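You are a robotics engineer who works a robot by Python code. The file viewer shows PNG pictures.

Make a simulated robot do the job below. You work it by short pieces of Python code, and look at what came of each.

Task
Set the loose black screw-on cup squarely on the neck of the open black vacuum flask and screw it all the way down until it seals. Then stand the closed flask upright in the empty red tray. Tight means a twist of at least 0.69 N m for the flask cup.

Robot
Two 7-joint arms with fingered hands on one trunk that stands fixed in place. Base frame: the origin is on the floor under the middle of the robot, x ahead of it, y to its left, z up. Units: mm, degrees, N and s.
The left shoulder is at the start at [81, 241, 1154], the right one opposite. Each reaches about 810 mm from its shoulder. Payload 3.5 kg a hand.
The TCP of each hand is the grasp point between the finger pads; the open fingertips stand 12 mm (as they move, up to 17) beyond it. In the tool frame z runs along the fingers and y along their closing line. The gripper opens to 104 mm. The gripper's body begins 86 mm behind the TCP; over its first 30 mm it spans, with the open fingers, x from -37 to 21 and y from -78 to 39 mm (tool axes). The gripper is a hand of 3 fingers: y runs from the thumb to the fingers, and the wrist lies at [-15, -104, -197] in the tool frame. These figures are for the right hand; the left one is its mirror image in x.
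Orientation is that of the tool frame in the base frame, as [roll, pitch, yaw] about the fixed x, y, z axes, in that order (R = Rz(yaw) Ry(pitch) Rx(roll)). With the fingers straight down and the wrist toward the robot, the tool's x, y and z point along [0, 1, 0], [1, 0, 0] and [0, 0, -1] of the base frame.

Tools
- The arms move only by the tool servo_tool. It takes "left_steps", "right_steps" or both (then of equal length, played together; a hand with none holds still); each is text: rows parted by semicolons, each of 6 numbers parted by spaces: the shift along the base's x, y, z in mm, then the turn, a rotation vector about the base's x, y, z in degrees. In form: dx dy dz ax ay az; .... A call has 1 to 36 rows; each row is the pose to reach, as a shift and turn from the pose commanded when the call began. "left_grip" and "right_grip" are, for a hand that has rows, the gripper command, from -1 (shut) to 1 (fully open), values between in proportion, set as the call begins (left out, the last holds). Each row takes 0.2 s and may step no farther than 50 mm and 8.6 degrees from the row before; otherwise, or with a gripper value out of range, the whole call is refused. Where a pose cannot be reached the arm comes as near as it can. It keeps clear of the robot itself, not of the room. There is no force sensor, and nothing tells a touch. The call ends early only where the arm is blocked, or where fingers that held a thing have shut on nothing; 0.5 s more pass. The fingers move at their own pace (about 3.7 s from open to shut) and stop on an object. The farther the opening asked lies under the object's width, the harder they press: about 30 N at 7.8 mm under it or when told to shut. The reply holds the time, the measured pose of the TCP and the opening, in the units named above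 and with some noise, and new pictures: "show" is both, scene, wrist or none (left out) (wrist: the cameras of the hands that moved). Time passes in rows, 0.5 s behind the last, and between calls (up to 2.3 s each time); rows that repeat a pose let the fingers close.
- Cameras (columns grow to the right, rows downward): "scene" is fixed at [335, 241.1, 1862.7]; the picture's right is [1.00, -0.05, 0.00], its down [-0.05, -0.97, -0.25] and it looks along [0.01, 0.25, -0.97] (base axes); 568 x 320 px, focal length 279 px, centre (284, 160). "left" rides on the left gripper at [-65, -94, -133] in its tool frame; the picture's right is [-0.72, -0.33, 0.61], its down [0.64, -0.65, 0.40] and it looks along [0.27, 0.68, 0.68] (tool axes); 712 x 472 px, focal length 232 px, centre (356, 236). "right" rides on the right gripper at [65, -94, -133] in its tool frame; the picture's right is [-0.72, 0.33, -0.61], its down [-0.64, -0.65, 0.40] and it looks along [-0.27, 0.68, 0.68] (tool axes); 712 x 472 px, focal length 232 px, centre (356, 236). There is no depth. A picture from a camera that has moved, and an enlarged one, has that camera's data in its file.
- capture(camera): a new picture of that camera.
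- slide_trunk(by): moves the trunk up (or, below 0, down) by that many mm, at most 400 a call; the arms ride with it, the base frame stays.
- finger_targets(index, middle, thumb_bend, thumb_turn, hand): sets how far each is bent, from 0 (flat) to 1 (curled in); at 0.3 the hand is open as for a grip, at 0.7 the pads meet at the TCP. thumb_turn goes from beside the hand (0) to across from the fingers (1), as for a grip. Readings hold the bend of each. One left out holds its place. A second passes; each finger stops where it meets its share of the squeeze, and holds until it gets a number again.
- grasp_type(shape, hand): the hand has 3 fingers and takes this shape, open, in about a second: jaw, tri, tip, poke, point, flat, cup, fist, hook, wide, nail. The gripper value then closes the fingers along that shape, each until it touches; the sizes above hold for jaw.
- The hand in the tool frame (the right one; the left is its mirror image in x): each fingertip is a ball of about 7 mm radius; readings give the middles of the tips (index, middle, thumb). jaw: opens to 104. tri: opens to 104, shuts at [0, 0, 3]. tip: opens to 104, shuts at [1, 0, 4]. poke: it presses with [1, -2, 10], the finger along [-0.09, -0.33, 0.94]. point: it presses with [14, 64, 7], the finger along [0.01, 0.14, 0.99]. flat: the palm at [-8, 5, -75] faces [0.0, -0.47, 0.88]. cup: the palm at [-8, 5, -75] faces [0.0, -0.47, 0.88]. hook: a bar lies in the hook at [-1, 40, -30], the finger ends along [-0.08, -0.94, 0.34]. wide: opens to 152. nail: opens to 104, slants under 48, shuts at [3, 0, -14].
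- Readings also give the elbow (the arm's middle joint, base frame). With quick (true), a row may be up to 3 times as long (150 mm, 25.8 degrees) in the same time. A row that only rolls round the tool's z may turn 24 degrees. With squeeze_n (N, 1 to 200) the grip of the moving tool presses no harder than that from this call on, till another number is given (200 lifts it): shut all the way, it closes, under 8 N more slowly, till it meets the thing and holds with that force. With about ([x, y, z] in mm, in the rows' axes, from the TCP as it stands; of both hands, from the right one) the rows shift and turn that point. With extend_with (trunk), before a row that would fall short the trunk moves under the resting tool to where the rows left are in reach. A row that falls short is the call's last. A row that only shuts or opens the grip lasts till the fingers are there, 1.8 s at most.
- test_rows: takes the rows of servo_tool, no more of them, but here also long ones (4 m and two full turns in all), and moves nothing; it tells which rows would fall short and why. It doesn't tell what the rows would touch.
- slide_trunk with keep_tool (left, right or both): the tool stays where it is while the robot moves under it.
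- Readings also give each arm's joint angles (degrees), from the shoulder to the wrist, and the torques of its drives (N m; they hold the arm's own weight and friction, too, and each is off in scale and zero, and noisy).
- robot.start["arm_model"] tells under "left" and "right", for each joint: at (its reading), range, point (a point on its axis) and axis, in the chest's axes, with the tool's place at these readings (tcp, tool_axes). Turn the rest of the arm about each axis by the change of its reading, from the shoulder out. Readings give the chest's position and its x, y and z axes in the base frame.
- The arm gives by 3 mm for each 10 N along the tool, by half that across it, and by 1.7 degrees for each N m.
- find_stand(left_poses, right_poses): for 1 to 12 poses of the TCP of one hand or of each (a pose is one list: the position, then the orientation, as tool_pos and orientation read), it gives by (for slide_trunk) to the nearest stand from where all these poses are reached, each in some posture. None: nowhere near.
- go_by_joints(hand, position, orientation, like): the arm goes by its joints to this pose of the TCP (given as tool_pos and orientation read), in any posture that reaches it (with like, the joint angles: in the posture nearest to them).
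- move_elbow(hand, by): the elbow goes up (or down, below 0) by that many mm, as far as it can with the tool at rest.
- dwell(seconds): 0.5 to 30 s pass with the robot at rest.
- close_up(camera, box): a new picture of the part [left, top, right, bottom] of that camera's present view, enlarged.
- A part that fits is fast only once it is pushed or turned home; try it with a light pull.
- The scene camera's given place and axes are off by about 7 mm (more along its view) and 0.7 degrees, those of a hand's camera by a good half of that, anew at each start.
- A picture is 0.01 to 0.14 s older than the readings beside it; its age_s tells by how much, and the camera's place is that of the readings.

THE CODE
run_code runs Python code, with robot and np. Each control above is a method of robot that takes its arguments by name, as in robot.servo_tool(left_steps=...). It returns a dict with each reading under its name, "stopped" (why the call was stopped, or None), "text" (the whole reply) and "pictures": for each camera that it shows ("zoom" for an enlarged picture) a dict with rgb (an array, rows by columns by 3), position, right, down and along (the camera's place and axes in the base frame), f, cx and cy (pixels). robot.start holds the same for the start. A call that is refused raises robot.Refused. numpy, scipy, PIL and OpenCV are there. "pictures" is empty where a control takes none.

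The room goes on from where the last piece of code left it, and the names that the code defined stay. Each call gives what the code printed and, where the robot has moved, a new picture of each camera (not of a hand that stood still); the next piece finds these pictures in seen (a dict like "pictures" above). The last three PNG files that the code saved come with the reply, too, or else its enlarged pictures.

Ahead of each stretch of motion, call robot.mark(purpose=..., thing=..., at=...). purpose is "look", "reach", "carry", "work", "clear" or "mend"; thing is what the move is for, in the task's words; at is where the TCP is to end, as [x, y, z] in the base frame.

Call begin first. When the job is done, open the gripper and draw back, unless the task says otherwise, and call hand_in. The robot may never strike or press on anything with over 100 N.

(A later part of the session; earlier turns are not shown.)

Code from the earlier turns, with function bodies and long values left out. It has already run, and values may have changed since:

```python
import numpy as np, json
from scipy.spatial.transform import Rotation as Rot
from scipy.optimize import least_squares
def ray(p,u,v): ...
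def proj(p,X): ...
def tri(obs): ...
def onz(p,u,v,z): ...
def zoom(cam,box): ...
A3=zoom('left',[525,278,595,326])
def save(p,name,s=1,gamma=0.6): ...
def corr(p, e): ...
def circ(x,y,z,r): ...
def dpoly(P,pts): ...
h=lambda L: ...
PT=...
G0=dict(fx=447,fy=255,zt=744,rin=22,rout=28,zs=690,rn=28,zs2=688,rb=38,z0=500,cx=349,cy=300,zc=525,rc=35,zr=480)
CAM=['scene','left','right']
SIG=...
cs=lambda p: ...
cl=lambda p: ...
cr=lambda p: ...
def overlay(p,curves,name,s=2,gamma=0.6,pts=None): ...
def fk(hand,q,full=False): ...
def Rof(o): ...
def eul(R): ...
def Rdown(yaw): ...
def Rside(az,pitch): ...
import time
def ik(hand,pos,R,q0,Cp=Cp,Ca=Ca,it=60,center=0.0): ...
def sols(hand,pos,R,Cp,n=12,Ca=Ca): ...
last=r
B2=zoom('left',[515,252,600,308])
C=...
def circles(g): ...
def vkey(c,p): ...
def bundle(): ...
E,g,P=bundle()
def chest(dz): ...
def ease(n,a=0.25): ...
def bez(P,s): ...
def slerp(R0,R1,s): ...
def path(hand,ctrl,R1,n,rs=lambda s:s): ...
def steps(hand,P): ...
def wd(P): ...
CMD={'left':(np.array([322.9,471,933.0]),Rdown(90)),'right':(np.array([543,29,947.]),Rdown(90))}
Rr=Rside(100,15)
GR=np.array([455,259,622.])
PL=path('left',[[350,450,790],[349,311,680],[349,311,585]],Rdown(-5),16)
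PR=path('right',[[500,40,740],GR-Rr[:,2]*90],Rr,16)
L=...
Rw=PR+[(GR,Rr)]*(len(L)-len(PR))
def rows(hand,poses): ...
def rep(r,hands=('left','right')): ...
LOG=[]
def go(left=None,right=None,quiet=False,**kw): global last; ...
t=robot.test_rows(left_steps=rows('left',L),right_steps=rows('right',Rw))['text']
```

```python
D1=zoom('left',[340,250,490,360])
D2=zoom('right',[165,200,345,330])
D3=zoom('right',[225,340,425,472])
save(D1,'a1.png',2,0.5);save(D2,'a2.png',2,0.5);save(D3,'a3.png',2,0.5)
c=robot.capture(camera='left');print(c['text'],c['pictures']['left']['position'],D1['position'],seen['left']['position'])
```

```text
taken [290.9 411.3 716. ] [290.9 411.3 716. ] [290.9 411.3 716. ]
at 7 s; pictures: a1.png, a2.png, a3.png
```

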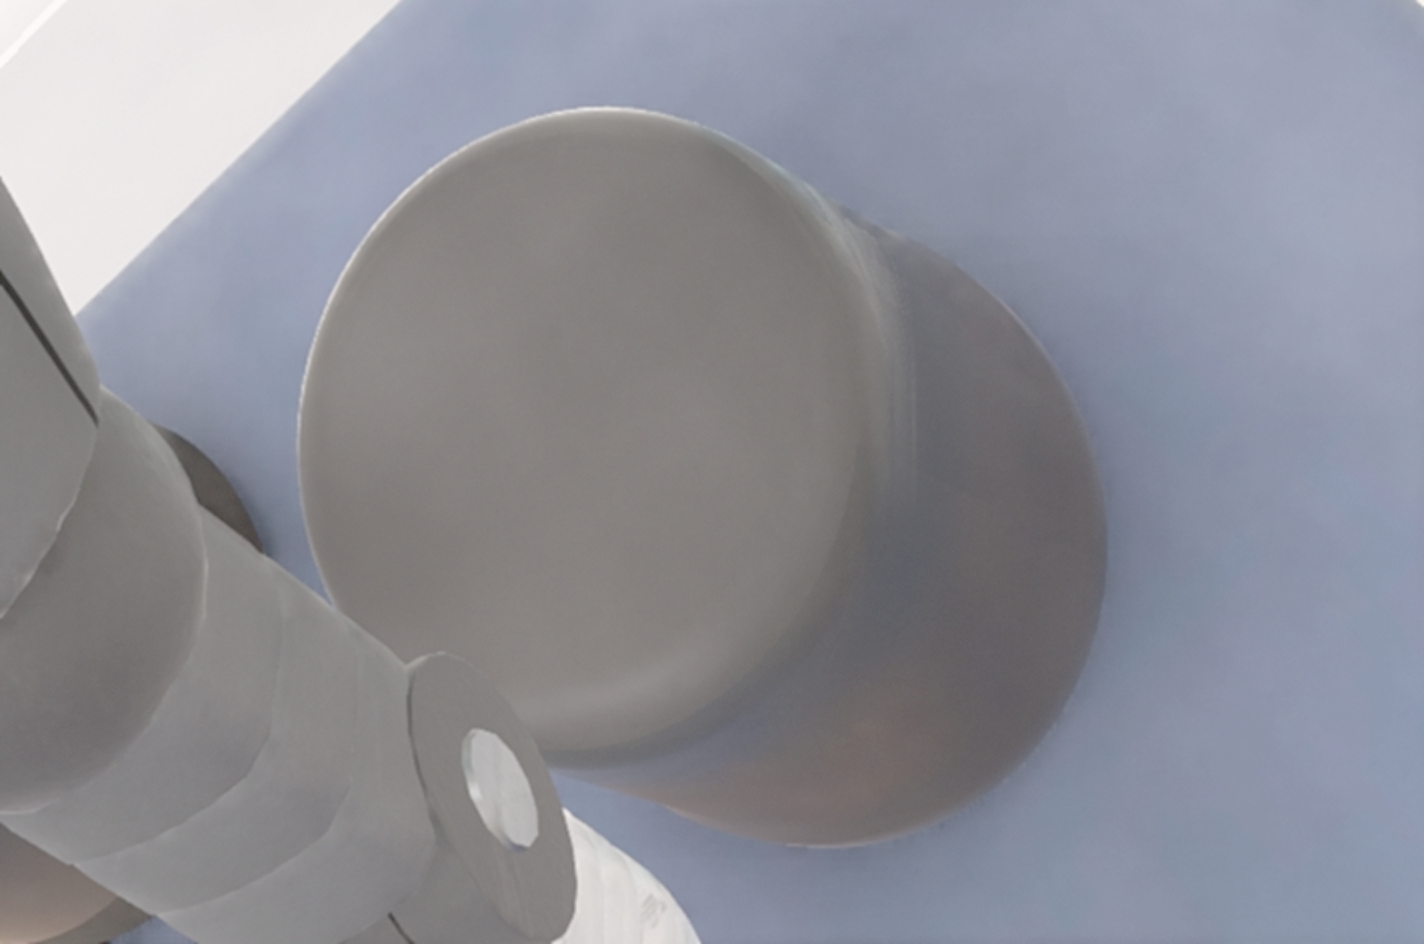

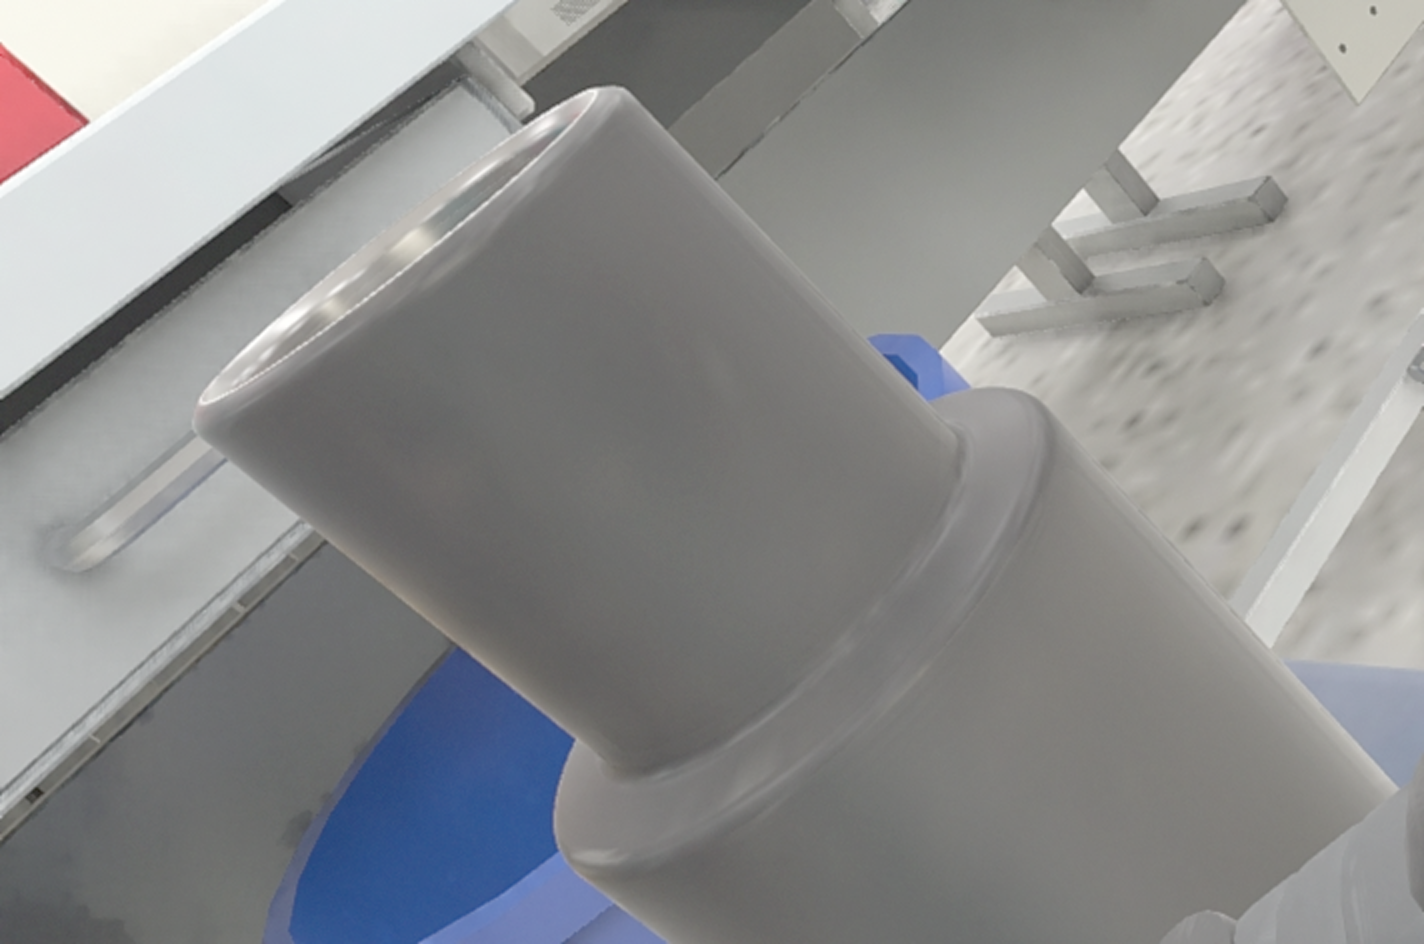

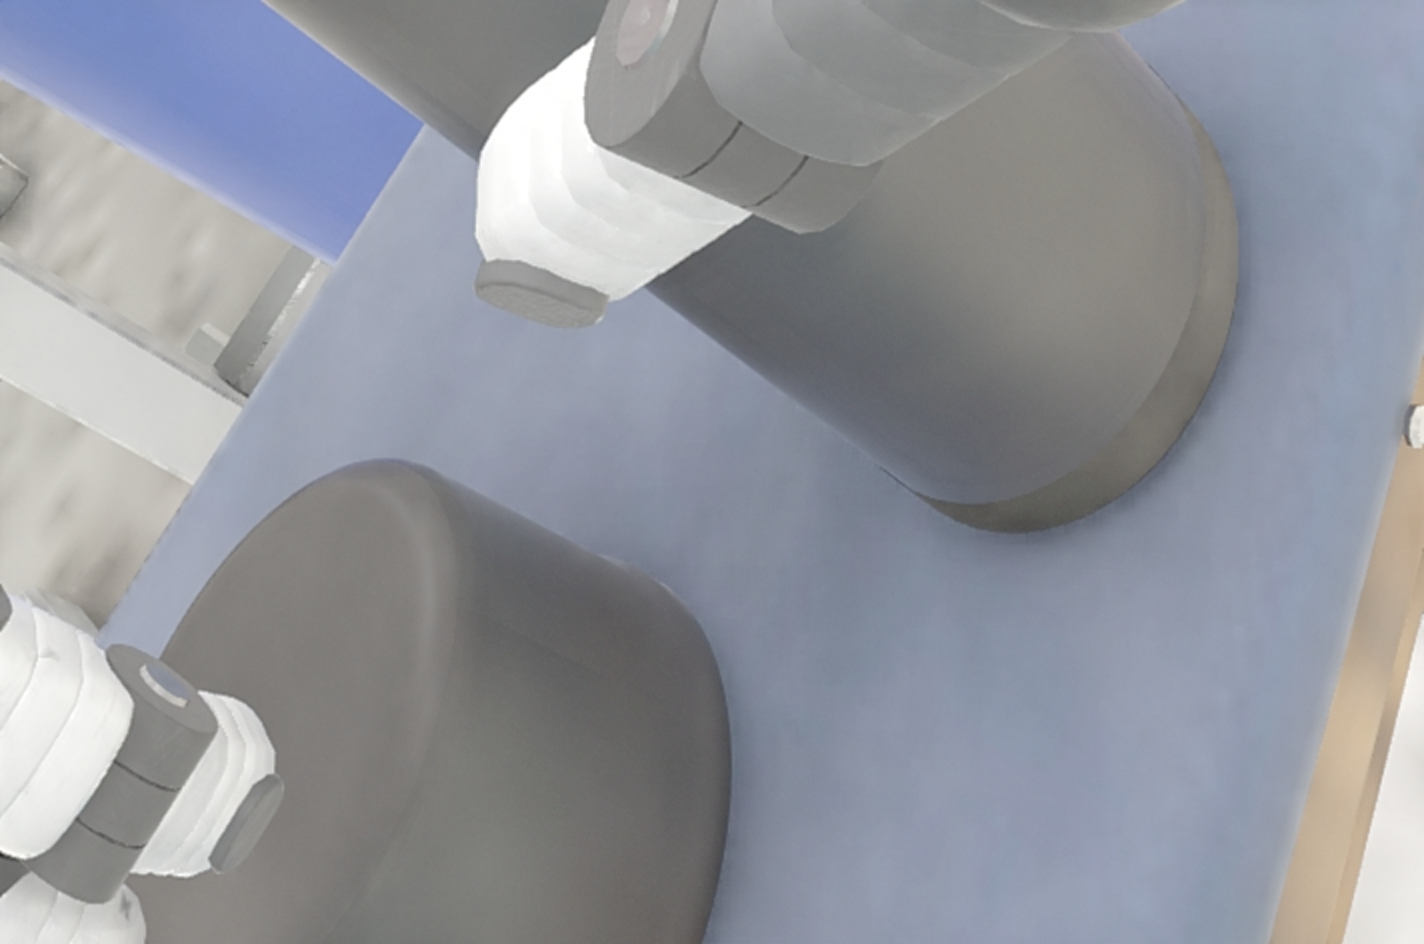

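```python
def sdf_cyl(X,c,ax,r,za,zb,f):
    d=X-c;z=d@ax;rho=np.linalg.norm(d-z[...,None]*ax,axis=-1)
    a=rho-r+f;b=np.abs(z-(za+zb)/2)-(zb-za)/2+f
    return np.minimum(np.maximum(a,b),0)+np.hypot(np.maximum(a,0),np.maximum(b,0))-f
def sil(p,pts,c,ax,r,za,zb,f):
    o=np.array(p['position'],float);D=np.array([ray(p,u,v)[1] for u,v in pts])
    t0=D@(c+ax*(za+zb)/2-o);Lh=np.hypot(r,(zb-za)/2)+10
    lo=t0-Lh;hi=t0+Lh
    for _ in range(4):
        T=lo[:,None]+(hi-lo)[:,None]*np.linspace(0,1,41)
        s=sdf_cyl(o+T[...,None]*D[:,None],c,ax,r,za,zb,f);i=s.argmin(1);tb=T[np.arange(len(D)),i];w=(hi-lo)/40;lo=tb-w;hi=tb+w
    return s.min(1)
UP=np.array([0,0,1.])
def solid(n,g):
    F=np.array([g['fx'],g['fy'],0]);K=np.array([g['cx'],g['cy'],0])
    return {'neck':(F,UP,g['rn'],g['zs']-10,g['zt']+g['dzt'],2.5),'body':(F,UP,g['rb'],g['z0'],g['zs2']+2,0.5),'cup':(K,UP,g['rcw'],g['z0']-10,g['zc'],g['fc'])}[n]
SIL=[('cup','left',D1,h([(297,440),(330,295),(410,186),(500,130),(600,106),(700,125),(800,180),(325,590),(600,785)])),
('cup','right',D3,h([(200,592),(260,521),(330,473),(390,458),(430,469),(500,506),(570,542)])),
('neck','right',D2,h([(193,420),(215,378),(300,299),(400,218),(520,130),(605,85),(660,125),(800,268),(920,396),(250,480),(400,597),(550,720)])),
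('body','right',D2,h([(1120,490),(1270,648),(1390,783),(640,922)])),
('body','right',D3,h([(300,28),(450,146),(700,328),(850,441),(1140,60)])),
('cup','left',B2,h([(280,380),(660,108),(900,168),(400,180),(1080,325)])),
('cup','left',A3,h([(317,390),(620,159),(850,213),(420,213)]))]
C+=[('cb','left',D1,h([(1108,540),(830,847),(1020,768),(1085,430),(700,820),(1085,670)])),
('cb','right',D3,h([(731,770),(715,665),(715,900)])),
('bot','right',D3,h([(1238,250),(1015,533),(1180,437),(1100,511)])),
('bot','left',D1,h([(240,500),(190,443)])),
('nb','right',D2,h([(640,774),(800,683),(900,570),(963,450)]))]
G0.update(rcw=36,fc=4,dzt=1,zct=G0['zc']-1.5)
def circles(g):
    return dict([('in',circ(g['fx'],g['fy'],g['zt'],g['rin'])),('out',circ(g['fx'],g['fy'],g['zt']-1.5,g['rout'])),('nb',circ(g['fx'],g['fy'],g['zs'],g['rn'])),('sh',circ(g['fx'],g['fy'],g['zs2'],g['rb'])),('bot',circ(g['fx'],g['fy'],g['z0']+0.3,g['rb'])),('ct',circ(g['cx'],g['cy'],g['zct'],g['rc'])),('cb',circ(g['cx'],g['cy'],g['z0']+.5,g['rcb']))])
def bundle():
    keys=list(G0);pk=list(PT)
    vk=sorted({vkey(c,p) for n,c,p,_ in C+SIL if c!='scene'}|{vkey(c,p) for k in PT for c,p,u,v in PT[k] if c!='scene'})
    nk=len(keys);npk=3*len(pk)
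    x0=np.concatenate([E[c] for c in CAM]+[[G0[k] for k in keys]]+[P[k] if k in P else tri([(p,u,v) for c,p,u,v in PT[k]])[0] for k in pk]+[np.zeros(6*len(vk))])
    def un(x):
        E={c:x[6*i:6*i+6] for i,c in enumerate(CAM)}
        g=dict(zip(keys,x[18:18+nk]));P=dict(zip(pk,x[18+nk:18+nk+npk].reshape(-1,3)));V=dict(zip(vk,x[18+nk+npk:].reshape(-1,6)))
        return E,g,P,V
    def res(x):
        E,g,P,V=un(x);r=[E[c]/SIG[c] for c in CAM]+[v/np.array([.5,.5,.5,.08,.08,.08]) for v in V.values()];cs=circles(g)
        cc=lambda c,p:corr(p,E[c]+V.get(vkey(c,p),0))
        for n,c,p,pts in C:
            r.append(dpoly(proj(cc(c,p),cs[n]),pts)/max(1.5,p['f']*0.001))
        for n,c,p,pts in SIL: r.append(sil(cc(c,p),pts,*solid(n,g))/0.35)
        for k in pk:
            for c,p,u,v in PT[k]:
                r.append((proj(cc(c,p),P[k])[0]-[u,v])/max(1.2,p['f']*0.0015))
            if k[0]=='f': r.append([P[k][2]/2])
            if k[0]=='r': r.append([(P[k][2]-g['zr'])/2])
        r.append([(P['t1'][2]-P['t2'][2])/1.,(g['dzt']-1.2)/1,(g['fc']-4.5)/1.5]);r.append((P['t2']-P['t2b'])[:2]/1.5)
        return np.concatenate(r)
    def jac(x):
        f0=res(x);return np.stack([(res(x+0.01*np.eye(len(x))[i])-f0)/0.01 for i in range(len(x))],1)
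    s=least_squares(res,x0,jac=jac,loss='soft_l1',x_scale='jac',max_nfev=14)
    cov=np.linalg.pinv(s.jac.T@s.jac);sd=np.sqrt(np.diag(cov))
    E_,g,P_,V=un(s.x)
    print('views',len(vk),'rms',np.sqrt(np.mean(s.fun**2)),'max',np.abs(s.fun).max())
    for c in CAM: print(c,np.round(E_[c],2))
    print({k:(round(g[k],1),round(sd[18+i],1)) for i,k in enumerate(keys)})
    print({k:np.round(v,1).tolist() for k,v in P_.items() if k[0] in 'tb'})
    G0.update(g)
    return E_,g,P_
t0=time.time();E,g,P=bundle();print(time.time()-t0)
```

```text
views 6 rms 0.5611733004229373 max 2.9763594254087473
scene [ 0.83 -3.38 -8.18  0.43 -0.13 -0.85]
left [-0.72  1.31  1.98 -0.22 -0.06  0.24]
right [ 0.87  1.75  4.84  0.08  0.4  -0.02]
{'fx': (454.4, 1.0), 'fy': (259.3, 0.7), 'zt': (719.1, 1.4), 'rin': (22.3, 0.1), 'rout': (27.2, 0.1), 'zs': (662.1, 1.3), 'rn': (27.4, 0.1), 'zs2': (657.3, 1.5), 'rb': (37.7, 0.1), 'z0': (467.8, 1.6), 'cx': (349.6, 0.9), 'cy': (311.0, 0.6), 'zc': (531.7, 2.1), 'rc': (34.9, 0.2), 'zr': (449.9, 2.8), 'rcb': (37.6, 0.2), 'rcw': (34.4, 0.2), 'fc': (8.2, 2.5), 'dzt': (1.3, 0.6), 'zct': (522.0, 1.7)}
{'t1': [484.7, 936.7, 803.3], 't2': [307.3, 667.8, 803.3], 't2b': [306.0, 667.6, 759.2], 'b1': [251.6, 619.4, 758.6]}
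9.923662185668945
at 7 s; pictures: none, as the robot has not moved
```

```python
for hd in CMD: CMD[hd]=(CMD[hd][0]+0.7*(np.array(last[hd+'_tool_pos'])-CMD[hd][0]),CMD[hd][1])
GR=np.array([454.4,259.3,620.])-Rr[:,2]*3
PL=path('left',[[348.5,311.5,510]],Rdown(-5),7)
PR=path('right',[GR],Rr,7)
r=go(PL,PR)
```

```text
left pos [348.5, 310.7, 510.6] dp [ 0.  -0.8  0.6] dR [ 0.01  0.1  -0.1 ] w 103.7
   q [-2.1, 62.4, -5.3, 115.1, 90.3, -64.5, -83.7] tq [2.07, 7.07, 5.75, 2.5, 0.58, -0.1, 0.1] tips [[-6.3, 58.0, 2.7], [10.9, 58.8, 3.5], [0.0, -58.9, 1.5]]
right pos [455.1, 255.4, 621.4] dp [ 0.2 -1.   0.6] dR [ 0.14 -0.21  0.13] w 103.7
   q [35.4, -4.6, -58.3, 86.4, -162.2, 18.2, -110.0] tq [5.42, -6.68, 2.26, 5.46, 0.02, -0.53, -0.11] tips [[6.0, 57.6, 3.3], [-10.9, 60.1, 3.8], [0.1, -59.0, 2.1]]
   t 8.9 stopped None chest [147.4, 0.5, 954.0]
at 9 s; pictures: scene, right, left
```

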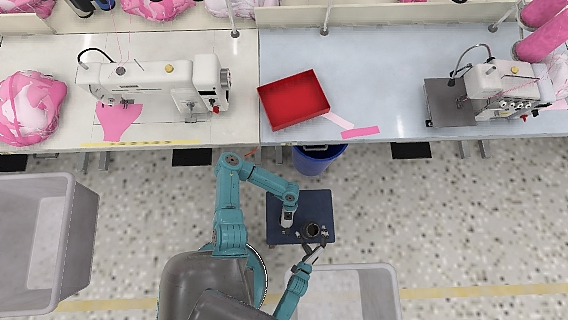

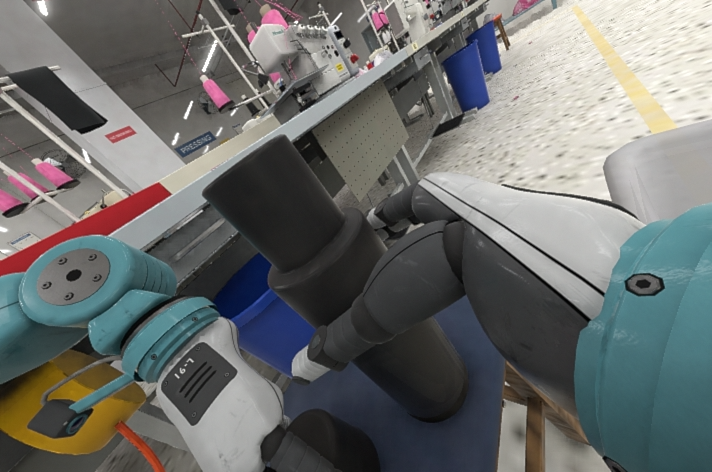

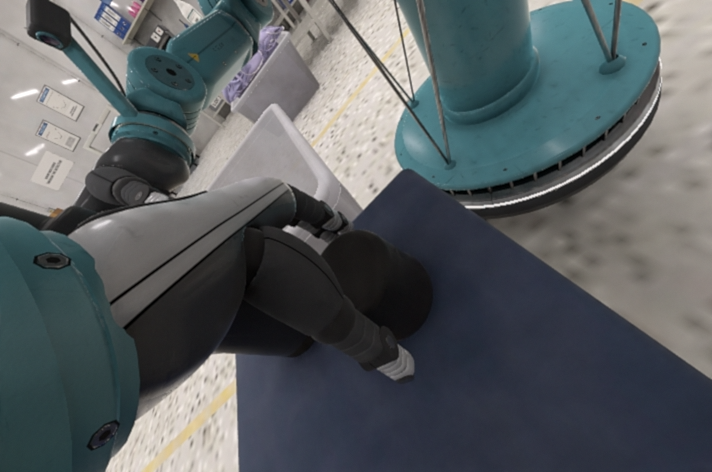

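```python
F1=zoom('scene',[265,200,340,250])
F2=zoom('right',[190,120,410,320])
F3=zoom('left',[300,215,450,345])
def tips(r,hd): return np.array(r[hd+'_tool_pos'])+np.array(r[hd+'_fingertips'])@Rof(r[hd+'_orientation']).T
TP=np.r_[tips(last,'left'),tips(last,'right')]
overlay(cs(F1),circles(g).values(),'o1.png',pts=TP);overlay(cr(F2),circles(g).values(),'o2.png',gamma=.5,pts=TP);overlay(cl(F3),circles(g).values(),'o3.png',gamma=.5,pts=TP)
```

```text
at 9 s; pictures: o1.png, o2.png, o3.png
```

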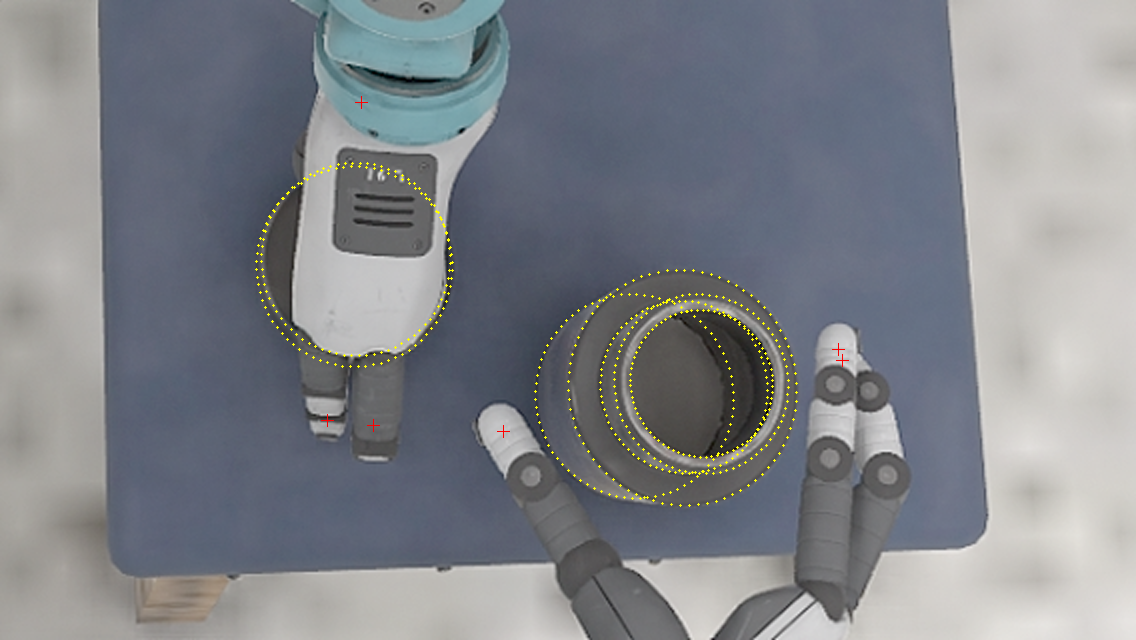

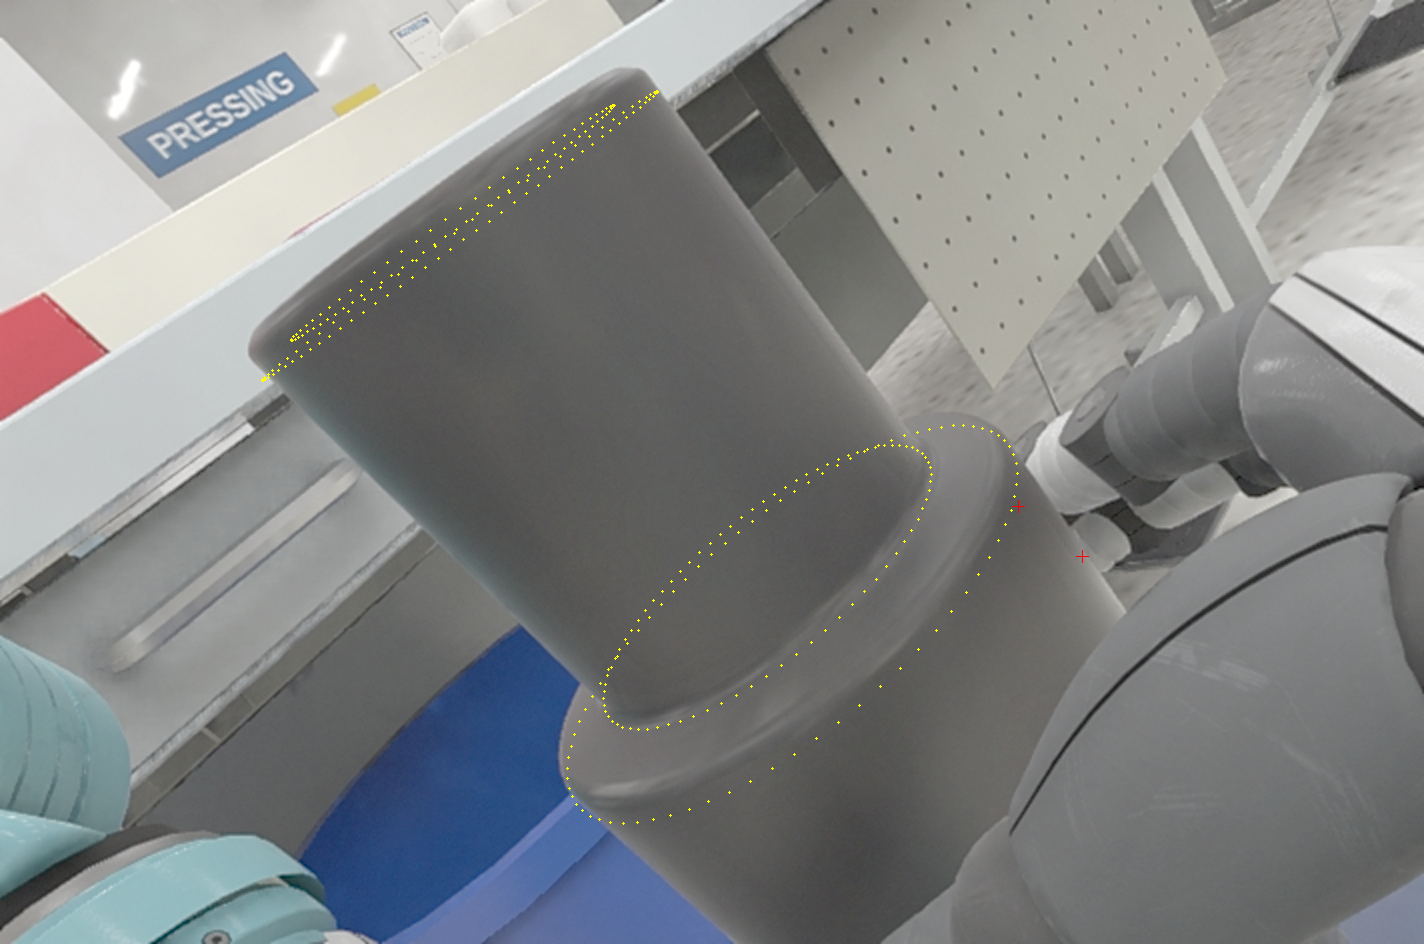

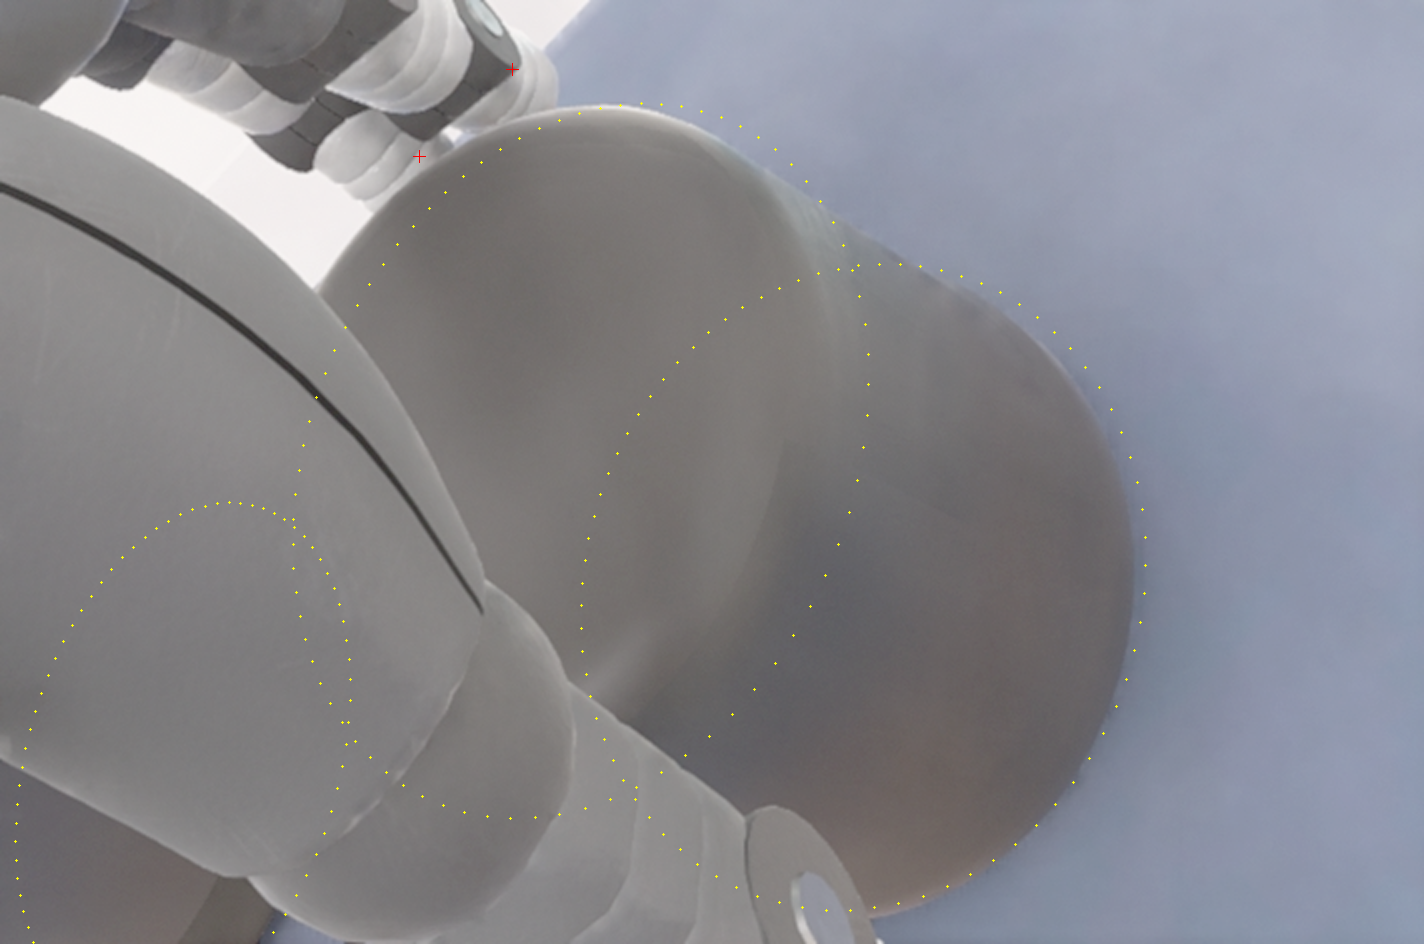

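```python
r=go([CMD['left']],[CMD['right']],left_grip=-1,right_grip=-1)
print(r['left_bend'],r['right_bend'])
```

```text
left pos [348.5, 310.8, 510.9] dp [ 0.  -0.7  0.9] dR [ 0.11  0.09 -0.1 ] w 61.1
   q [-2.1, 62.5, -5.2, 115.2, 90.3, -64.5, -83.6] tq [2.79, 7.04, 5.22, 2.22, 0.67, -0.16, 0.15] tips [[-6.3, 40.8, 4.1], [11.1, 40.6, 2.9], [0.0, -38.8, 2.4]]
right pos [454.8, 255.6, 621.6] dp [-0.1 -0.8  0.8] dR [ 0.13 -0.16  0.22] w 60.8
   q [35.4, -4.7, -58.3, 86.4, -162.3, 18.3, -110.0] tq [5.7, -5.74, 2.36, 5.57, 0.08, -0.68, -0.06] tips [[6.6, 40.6, 4.7], [-11.7, 41.9, 4.0], [0.8, -39.1, 3.0]]
   t 11.1 stopped None chest [147.3, 0.5, 954.0]
[0.44, 0.44, 0.49, 1.0] [0.44, 0.44, 0.49, 0.99]
at 11 s; pictures: scene, right, left
```

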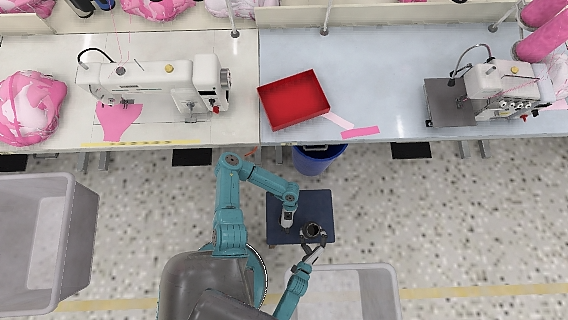

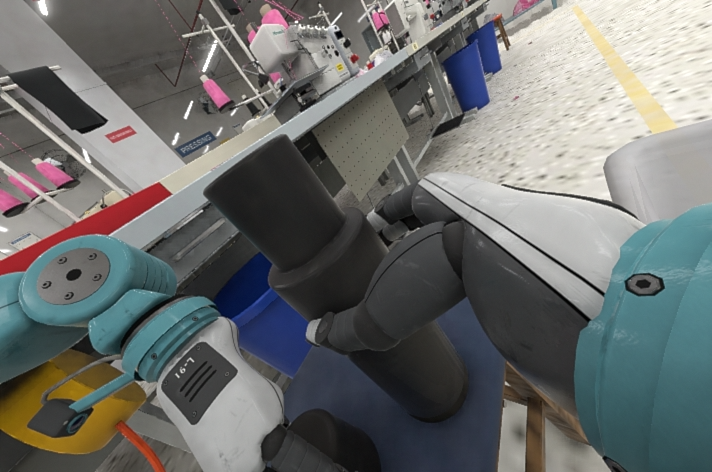

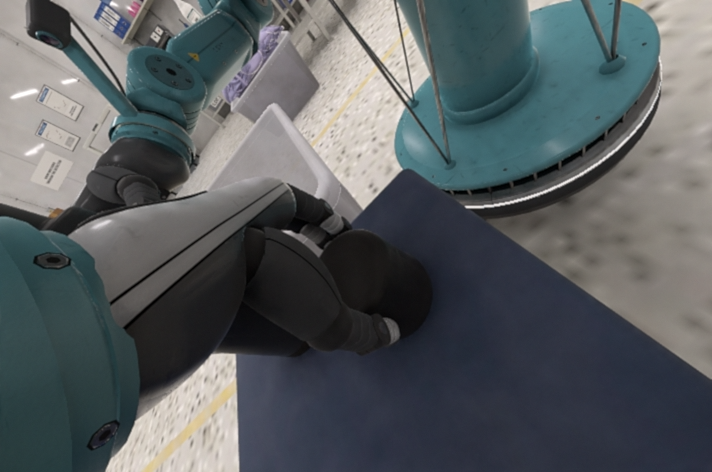

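```python
G1=zoom('scene',[265,200,340,250])
G2=zoom('right',[190,120,410,320])
G3=zoom('left',[300,215,450,345])
rG=last
TP=np.r_[tips(last,'left'),tips(last,'right')]
overlay(cs(G1),circles(g).values(),'o1.png',pts=TP);overlay(cr(G2),circles(g).values(),'o2.png',gamma=.5,pts=TP);overlay(cl(G3),circles(g).values(),'o3.png',gamma=.5,pts=TP)
```

```text
at 11 s; pictures: o1.png, o2.png, o3.png
```

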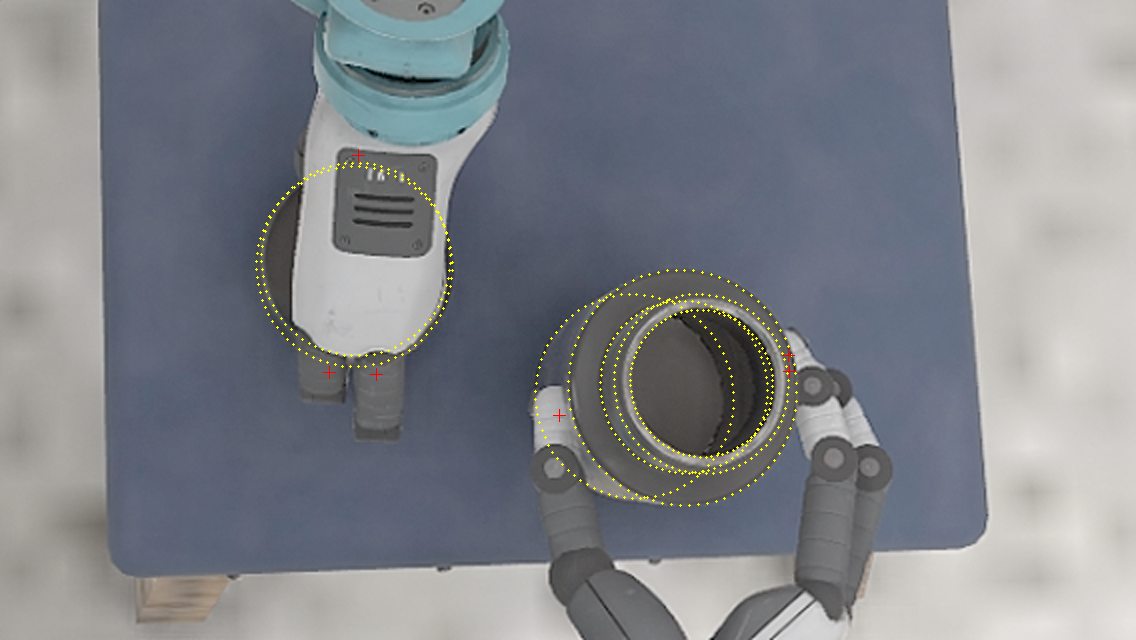

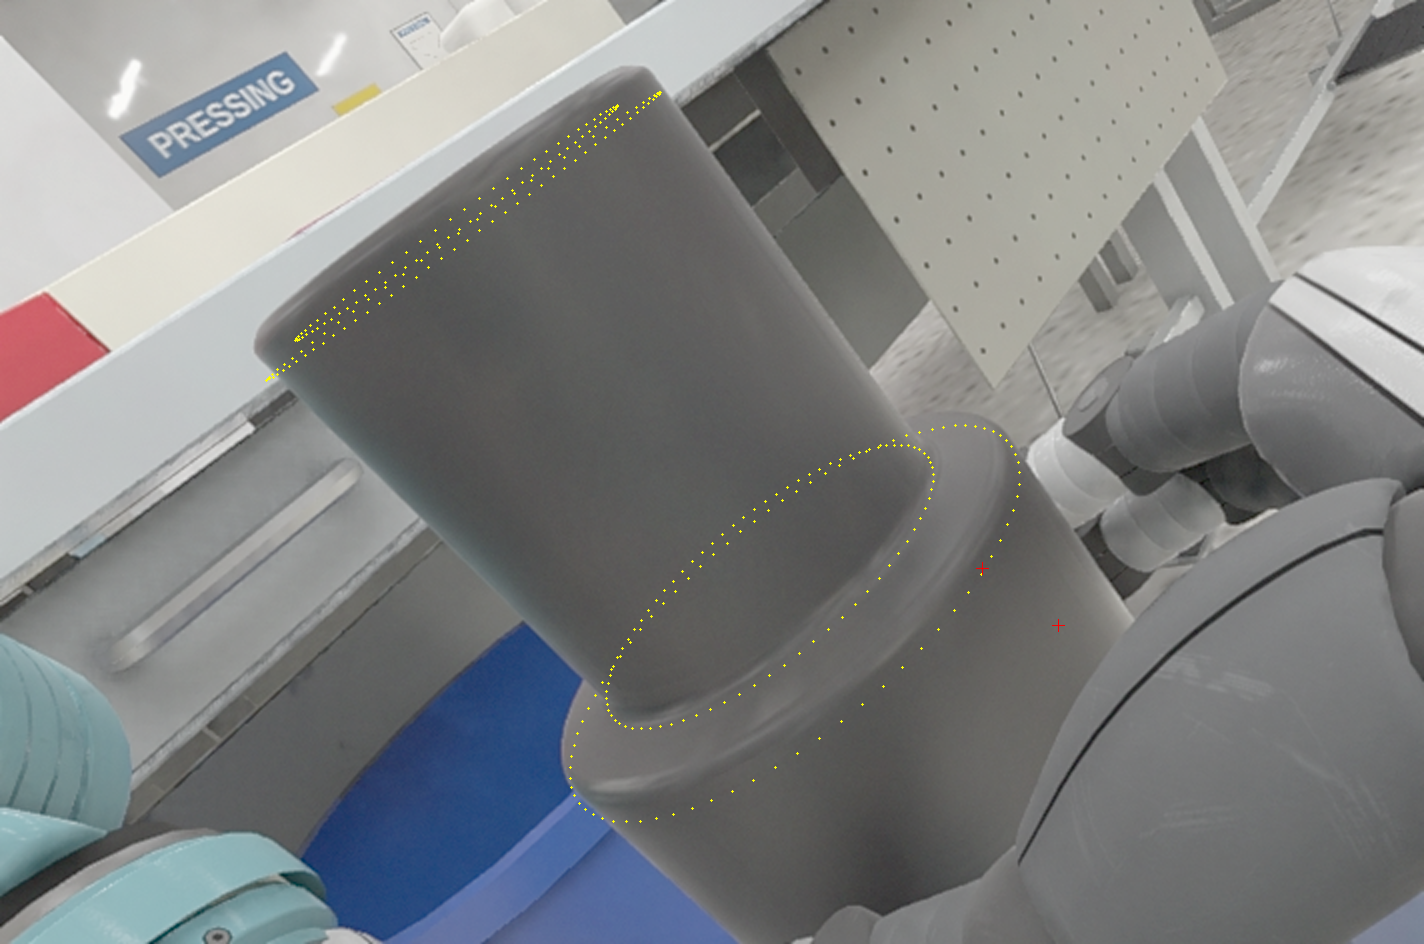

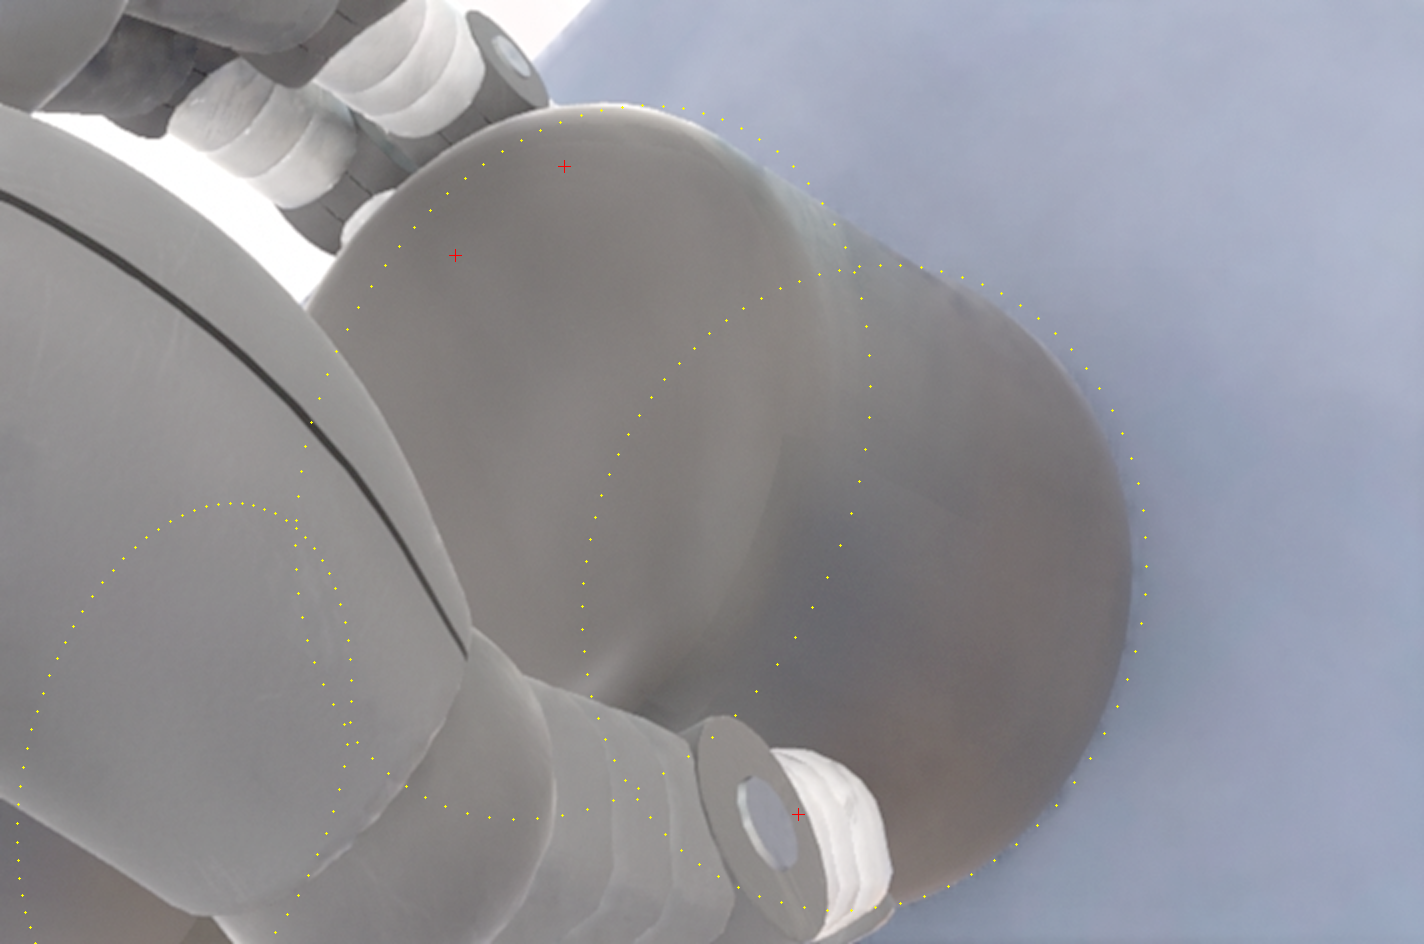

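```python
from scipy.interpolate import CubicSpline
def arcpath(hand,ctrl,R1,n,rs=lambda s:s):
    p0,R0=CMD[hand];T=np.linspace(0,1,400);Q=np.array([bez([p0]+ctrl,t) for t in T])
    d=np.r_[0,np.cumsum(np.linalg.norm(np.diff(Q,axis=0),axis=1))];d/=d[-1]
    return [(bez([p0]+ctrl,np.interp(s,d,T)),slerp(R0,R1,rs(s))) for s in ease(n)]
Y0=42
cup_t=np.array([1.1,0,42.])   # cup mouth centre in the left tool frame
HOV=np.array([454.4,259.3,736])-Rdown(Y0)@cup_t
PL=arcpath('left',[[348,313,700],[345,322,800],[365,320,805],[410,285,795],HOV],Rdown(Y0),16,rs=lambda s:np.clip((s-.55)/.45,0,1)**1.5)
print(steps('left',PL),wd(PL))
print([(round(np.hypot(*(p[:2]-[454.4,259.3]))),round(p[2]-42)) for p,R in PL])
L=PL+[(HOV-[0,0,72],Rdown(Y0))]+[(HOV-[0,0,72],Rdown(y)) for y in range(Y0-20,-180,-15)]
t=robot.test_rows(left_steps=rows('left',L))['text'];print(len(L),t)
```

```text
(31.6, 9.6) [358, 350, 338, 322, 307, 294, 284, 278, 276, 273, 273, 270, 264, 258, 255, 254]
[(118, 472), (118, 484), (118, 504), (119, 531), (119, 563), (119, 594), (119, 626), (118, 657), (116, 689), (110, 720), (92, 745), (62, 750), (34, 746), (15, 741), (4, 737), (1, 736)]
31 left hand would fall short: row 31 (row 31: joint 7 at its end (1 is at the shoulder); short by 0.0 mm and 5.0 degrees; another posture of the arm reaches the last pose; with extend_with the robot looks for a place from which the rows are in reach)
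left fingertips at the last pose, as now bent (base frame): [[455.0, 299.0, 703.0], [438.0, 297.0, 703.0], [459.0, 219.0, 704.0]]
at 11 s; pictures: scene
```

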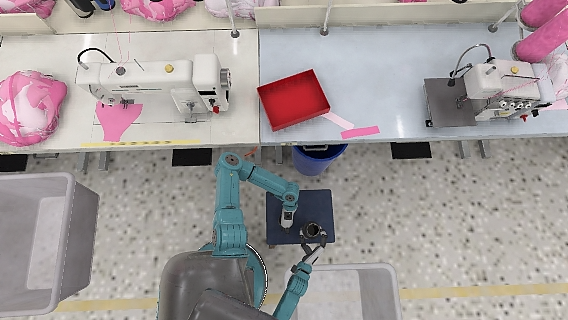

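```python
PL=arcpath('left',[[348,313,700],[345,322,800],[365,320,805],[410,285,795],HOV],Rdown(Y0),17,rs=lambda s:np.clip((s-.48)/.52,0,1)**1.5)
print(steps('left',PL),wd(PL))
t=robot.test_rows(left_steps=rows('left',PL))['text'];print(t)
if t.startswith('every'):
    robot.mark(purpose='carry',thing='black screw-on cup onto the neck of the flask',at=[454,259,708])
    r=go(PL)
```

```text
(29.7, 8.4) [358, 351, 340, 326, 311, 298, 288, 280, 275, 270, 267, 267, 264, 260, 256, 255, 254]
every row is in reach
left fingertips at the last pose, as now bent (base frame): [[477.0, 223.0, 775.0], [490.0, 235.0, 775.0], [428.0, 287.0, 776.0]]
left pos [454.0, 259.1, 777.8] dp [ 0.4  0.5 -0.2] dR [ 0.22  0.2  -0.  ] w 60.2
   q [-12.2, 91.0, 43.7, 139.7, 94.4, -57.4, 2.9] tq [4.68, 4.66, 6.42, -1.2, -0.03, 0.48, 0.14] tips [[-4.5, 40.8, 3.8], [11.1, 40.6, 2.9], [-1.3, -39.0, 2.9]]
right pos [454.9, 255.5, 621.7] dp [-0.  -0.9  0.9] dR [ 0.31 -0.02  0.21] w 60.0
   q [35.4, -4.7, -58.3, 86.5, -162.3, 18.4, -109.9] tq [6.43, -5.75, 2.29, 5.32, 0.05, -0.79, -0.06] tips [[6.2, 39.8, 3.9], [-10.4, 40.6, 4.5], [-0.1, -39.0, 2.8]]
   t 14.8 stopped None chest [147.4, 0.5, 954.0]
at 15 s; pictures: scene, left
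```

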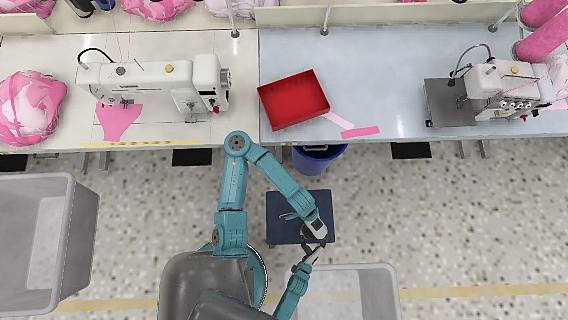

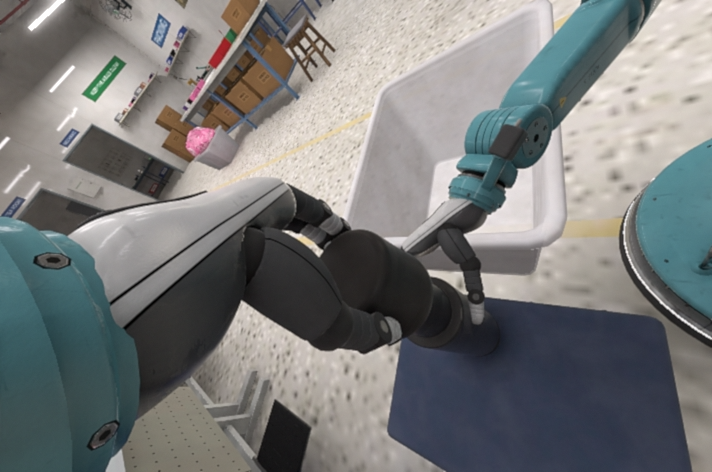

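```python
H1=zoom('right',[20,0,400,290])
H2=zoom('left',[310,220,510,365])
H3=zoom('right',[140,80,330,230])
rH=last
save(H1,'a1.png',2,.5);save(H2,'a2.png',2,.5);save(H3,'a3.png',2,.5)
```

```text
at 15 s; pictures: a1.png, a2.png, a3.png
```

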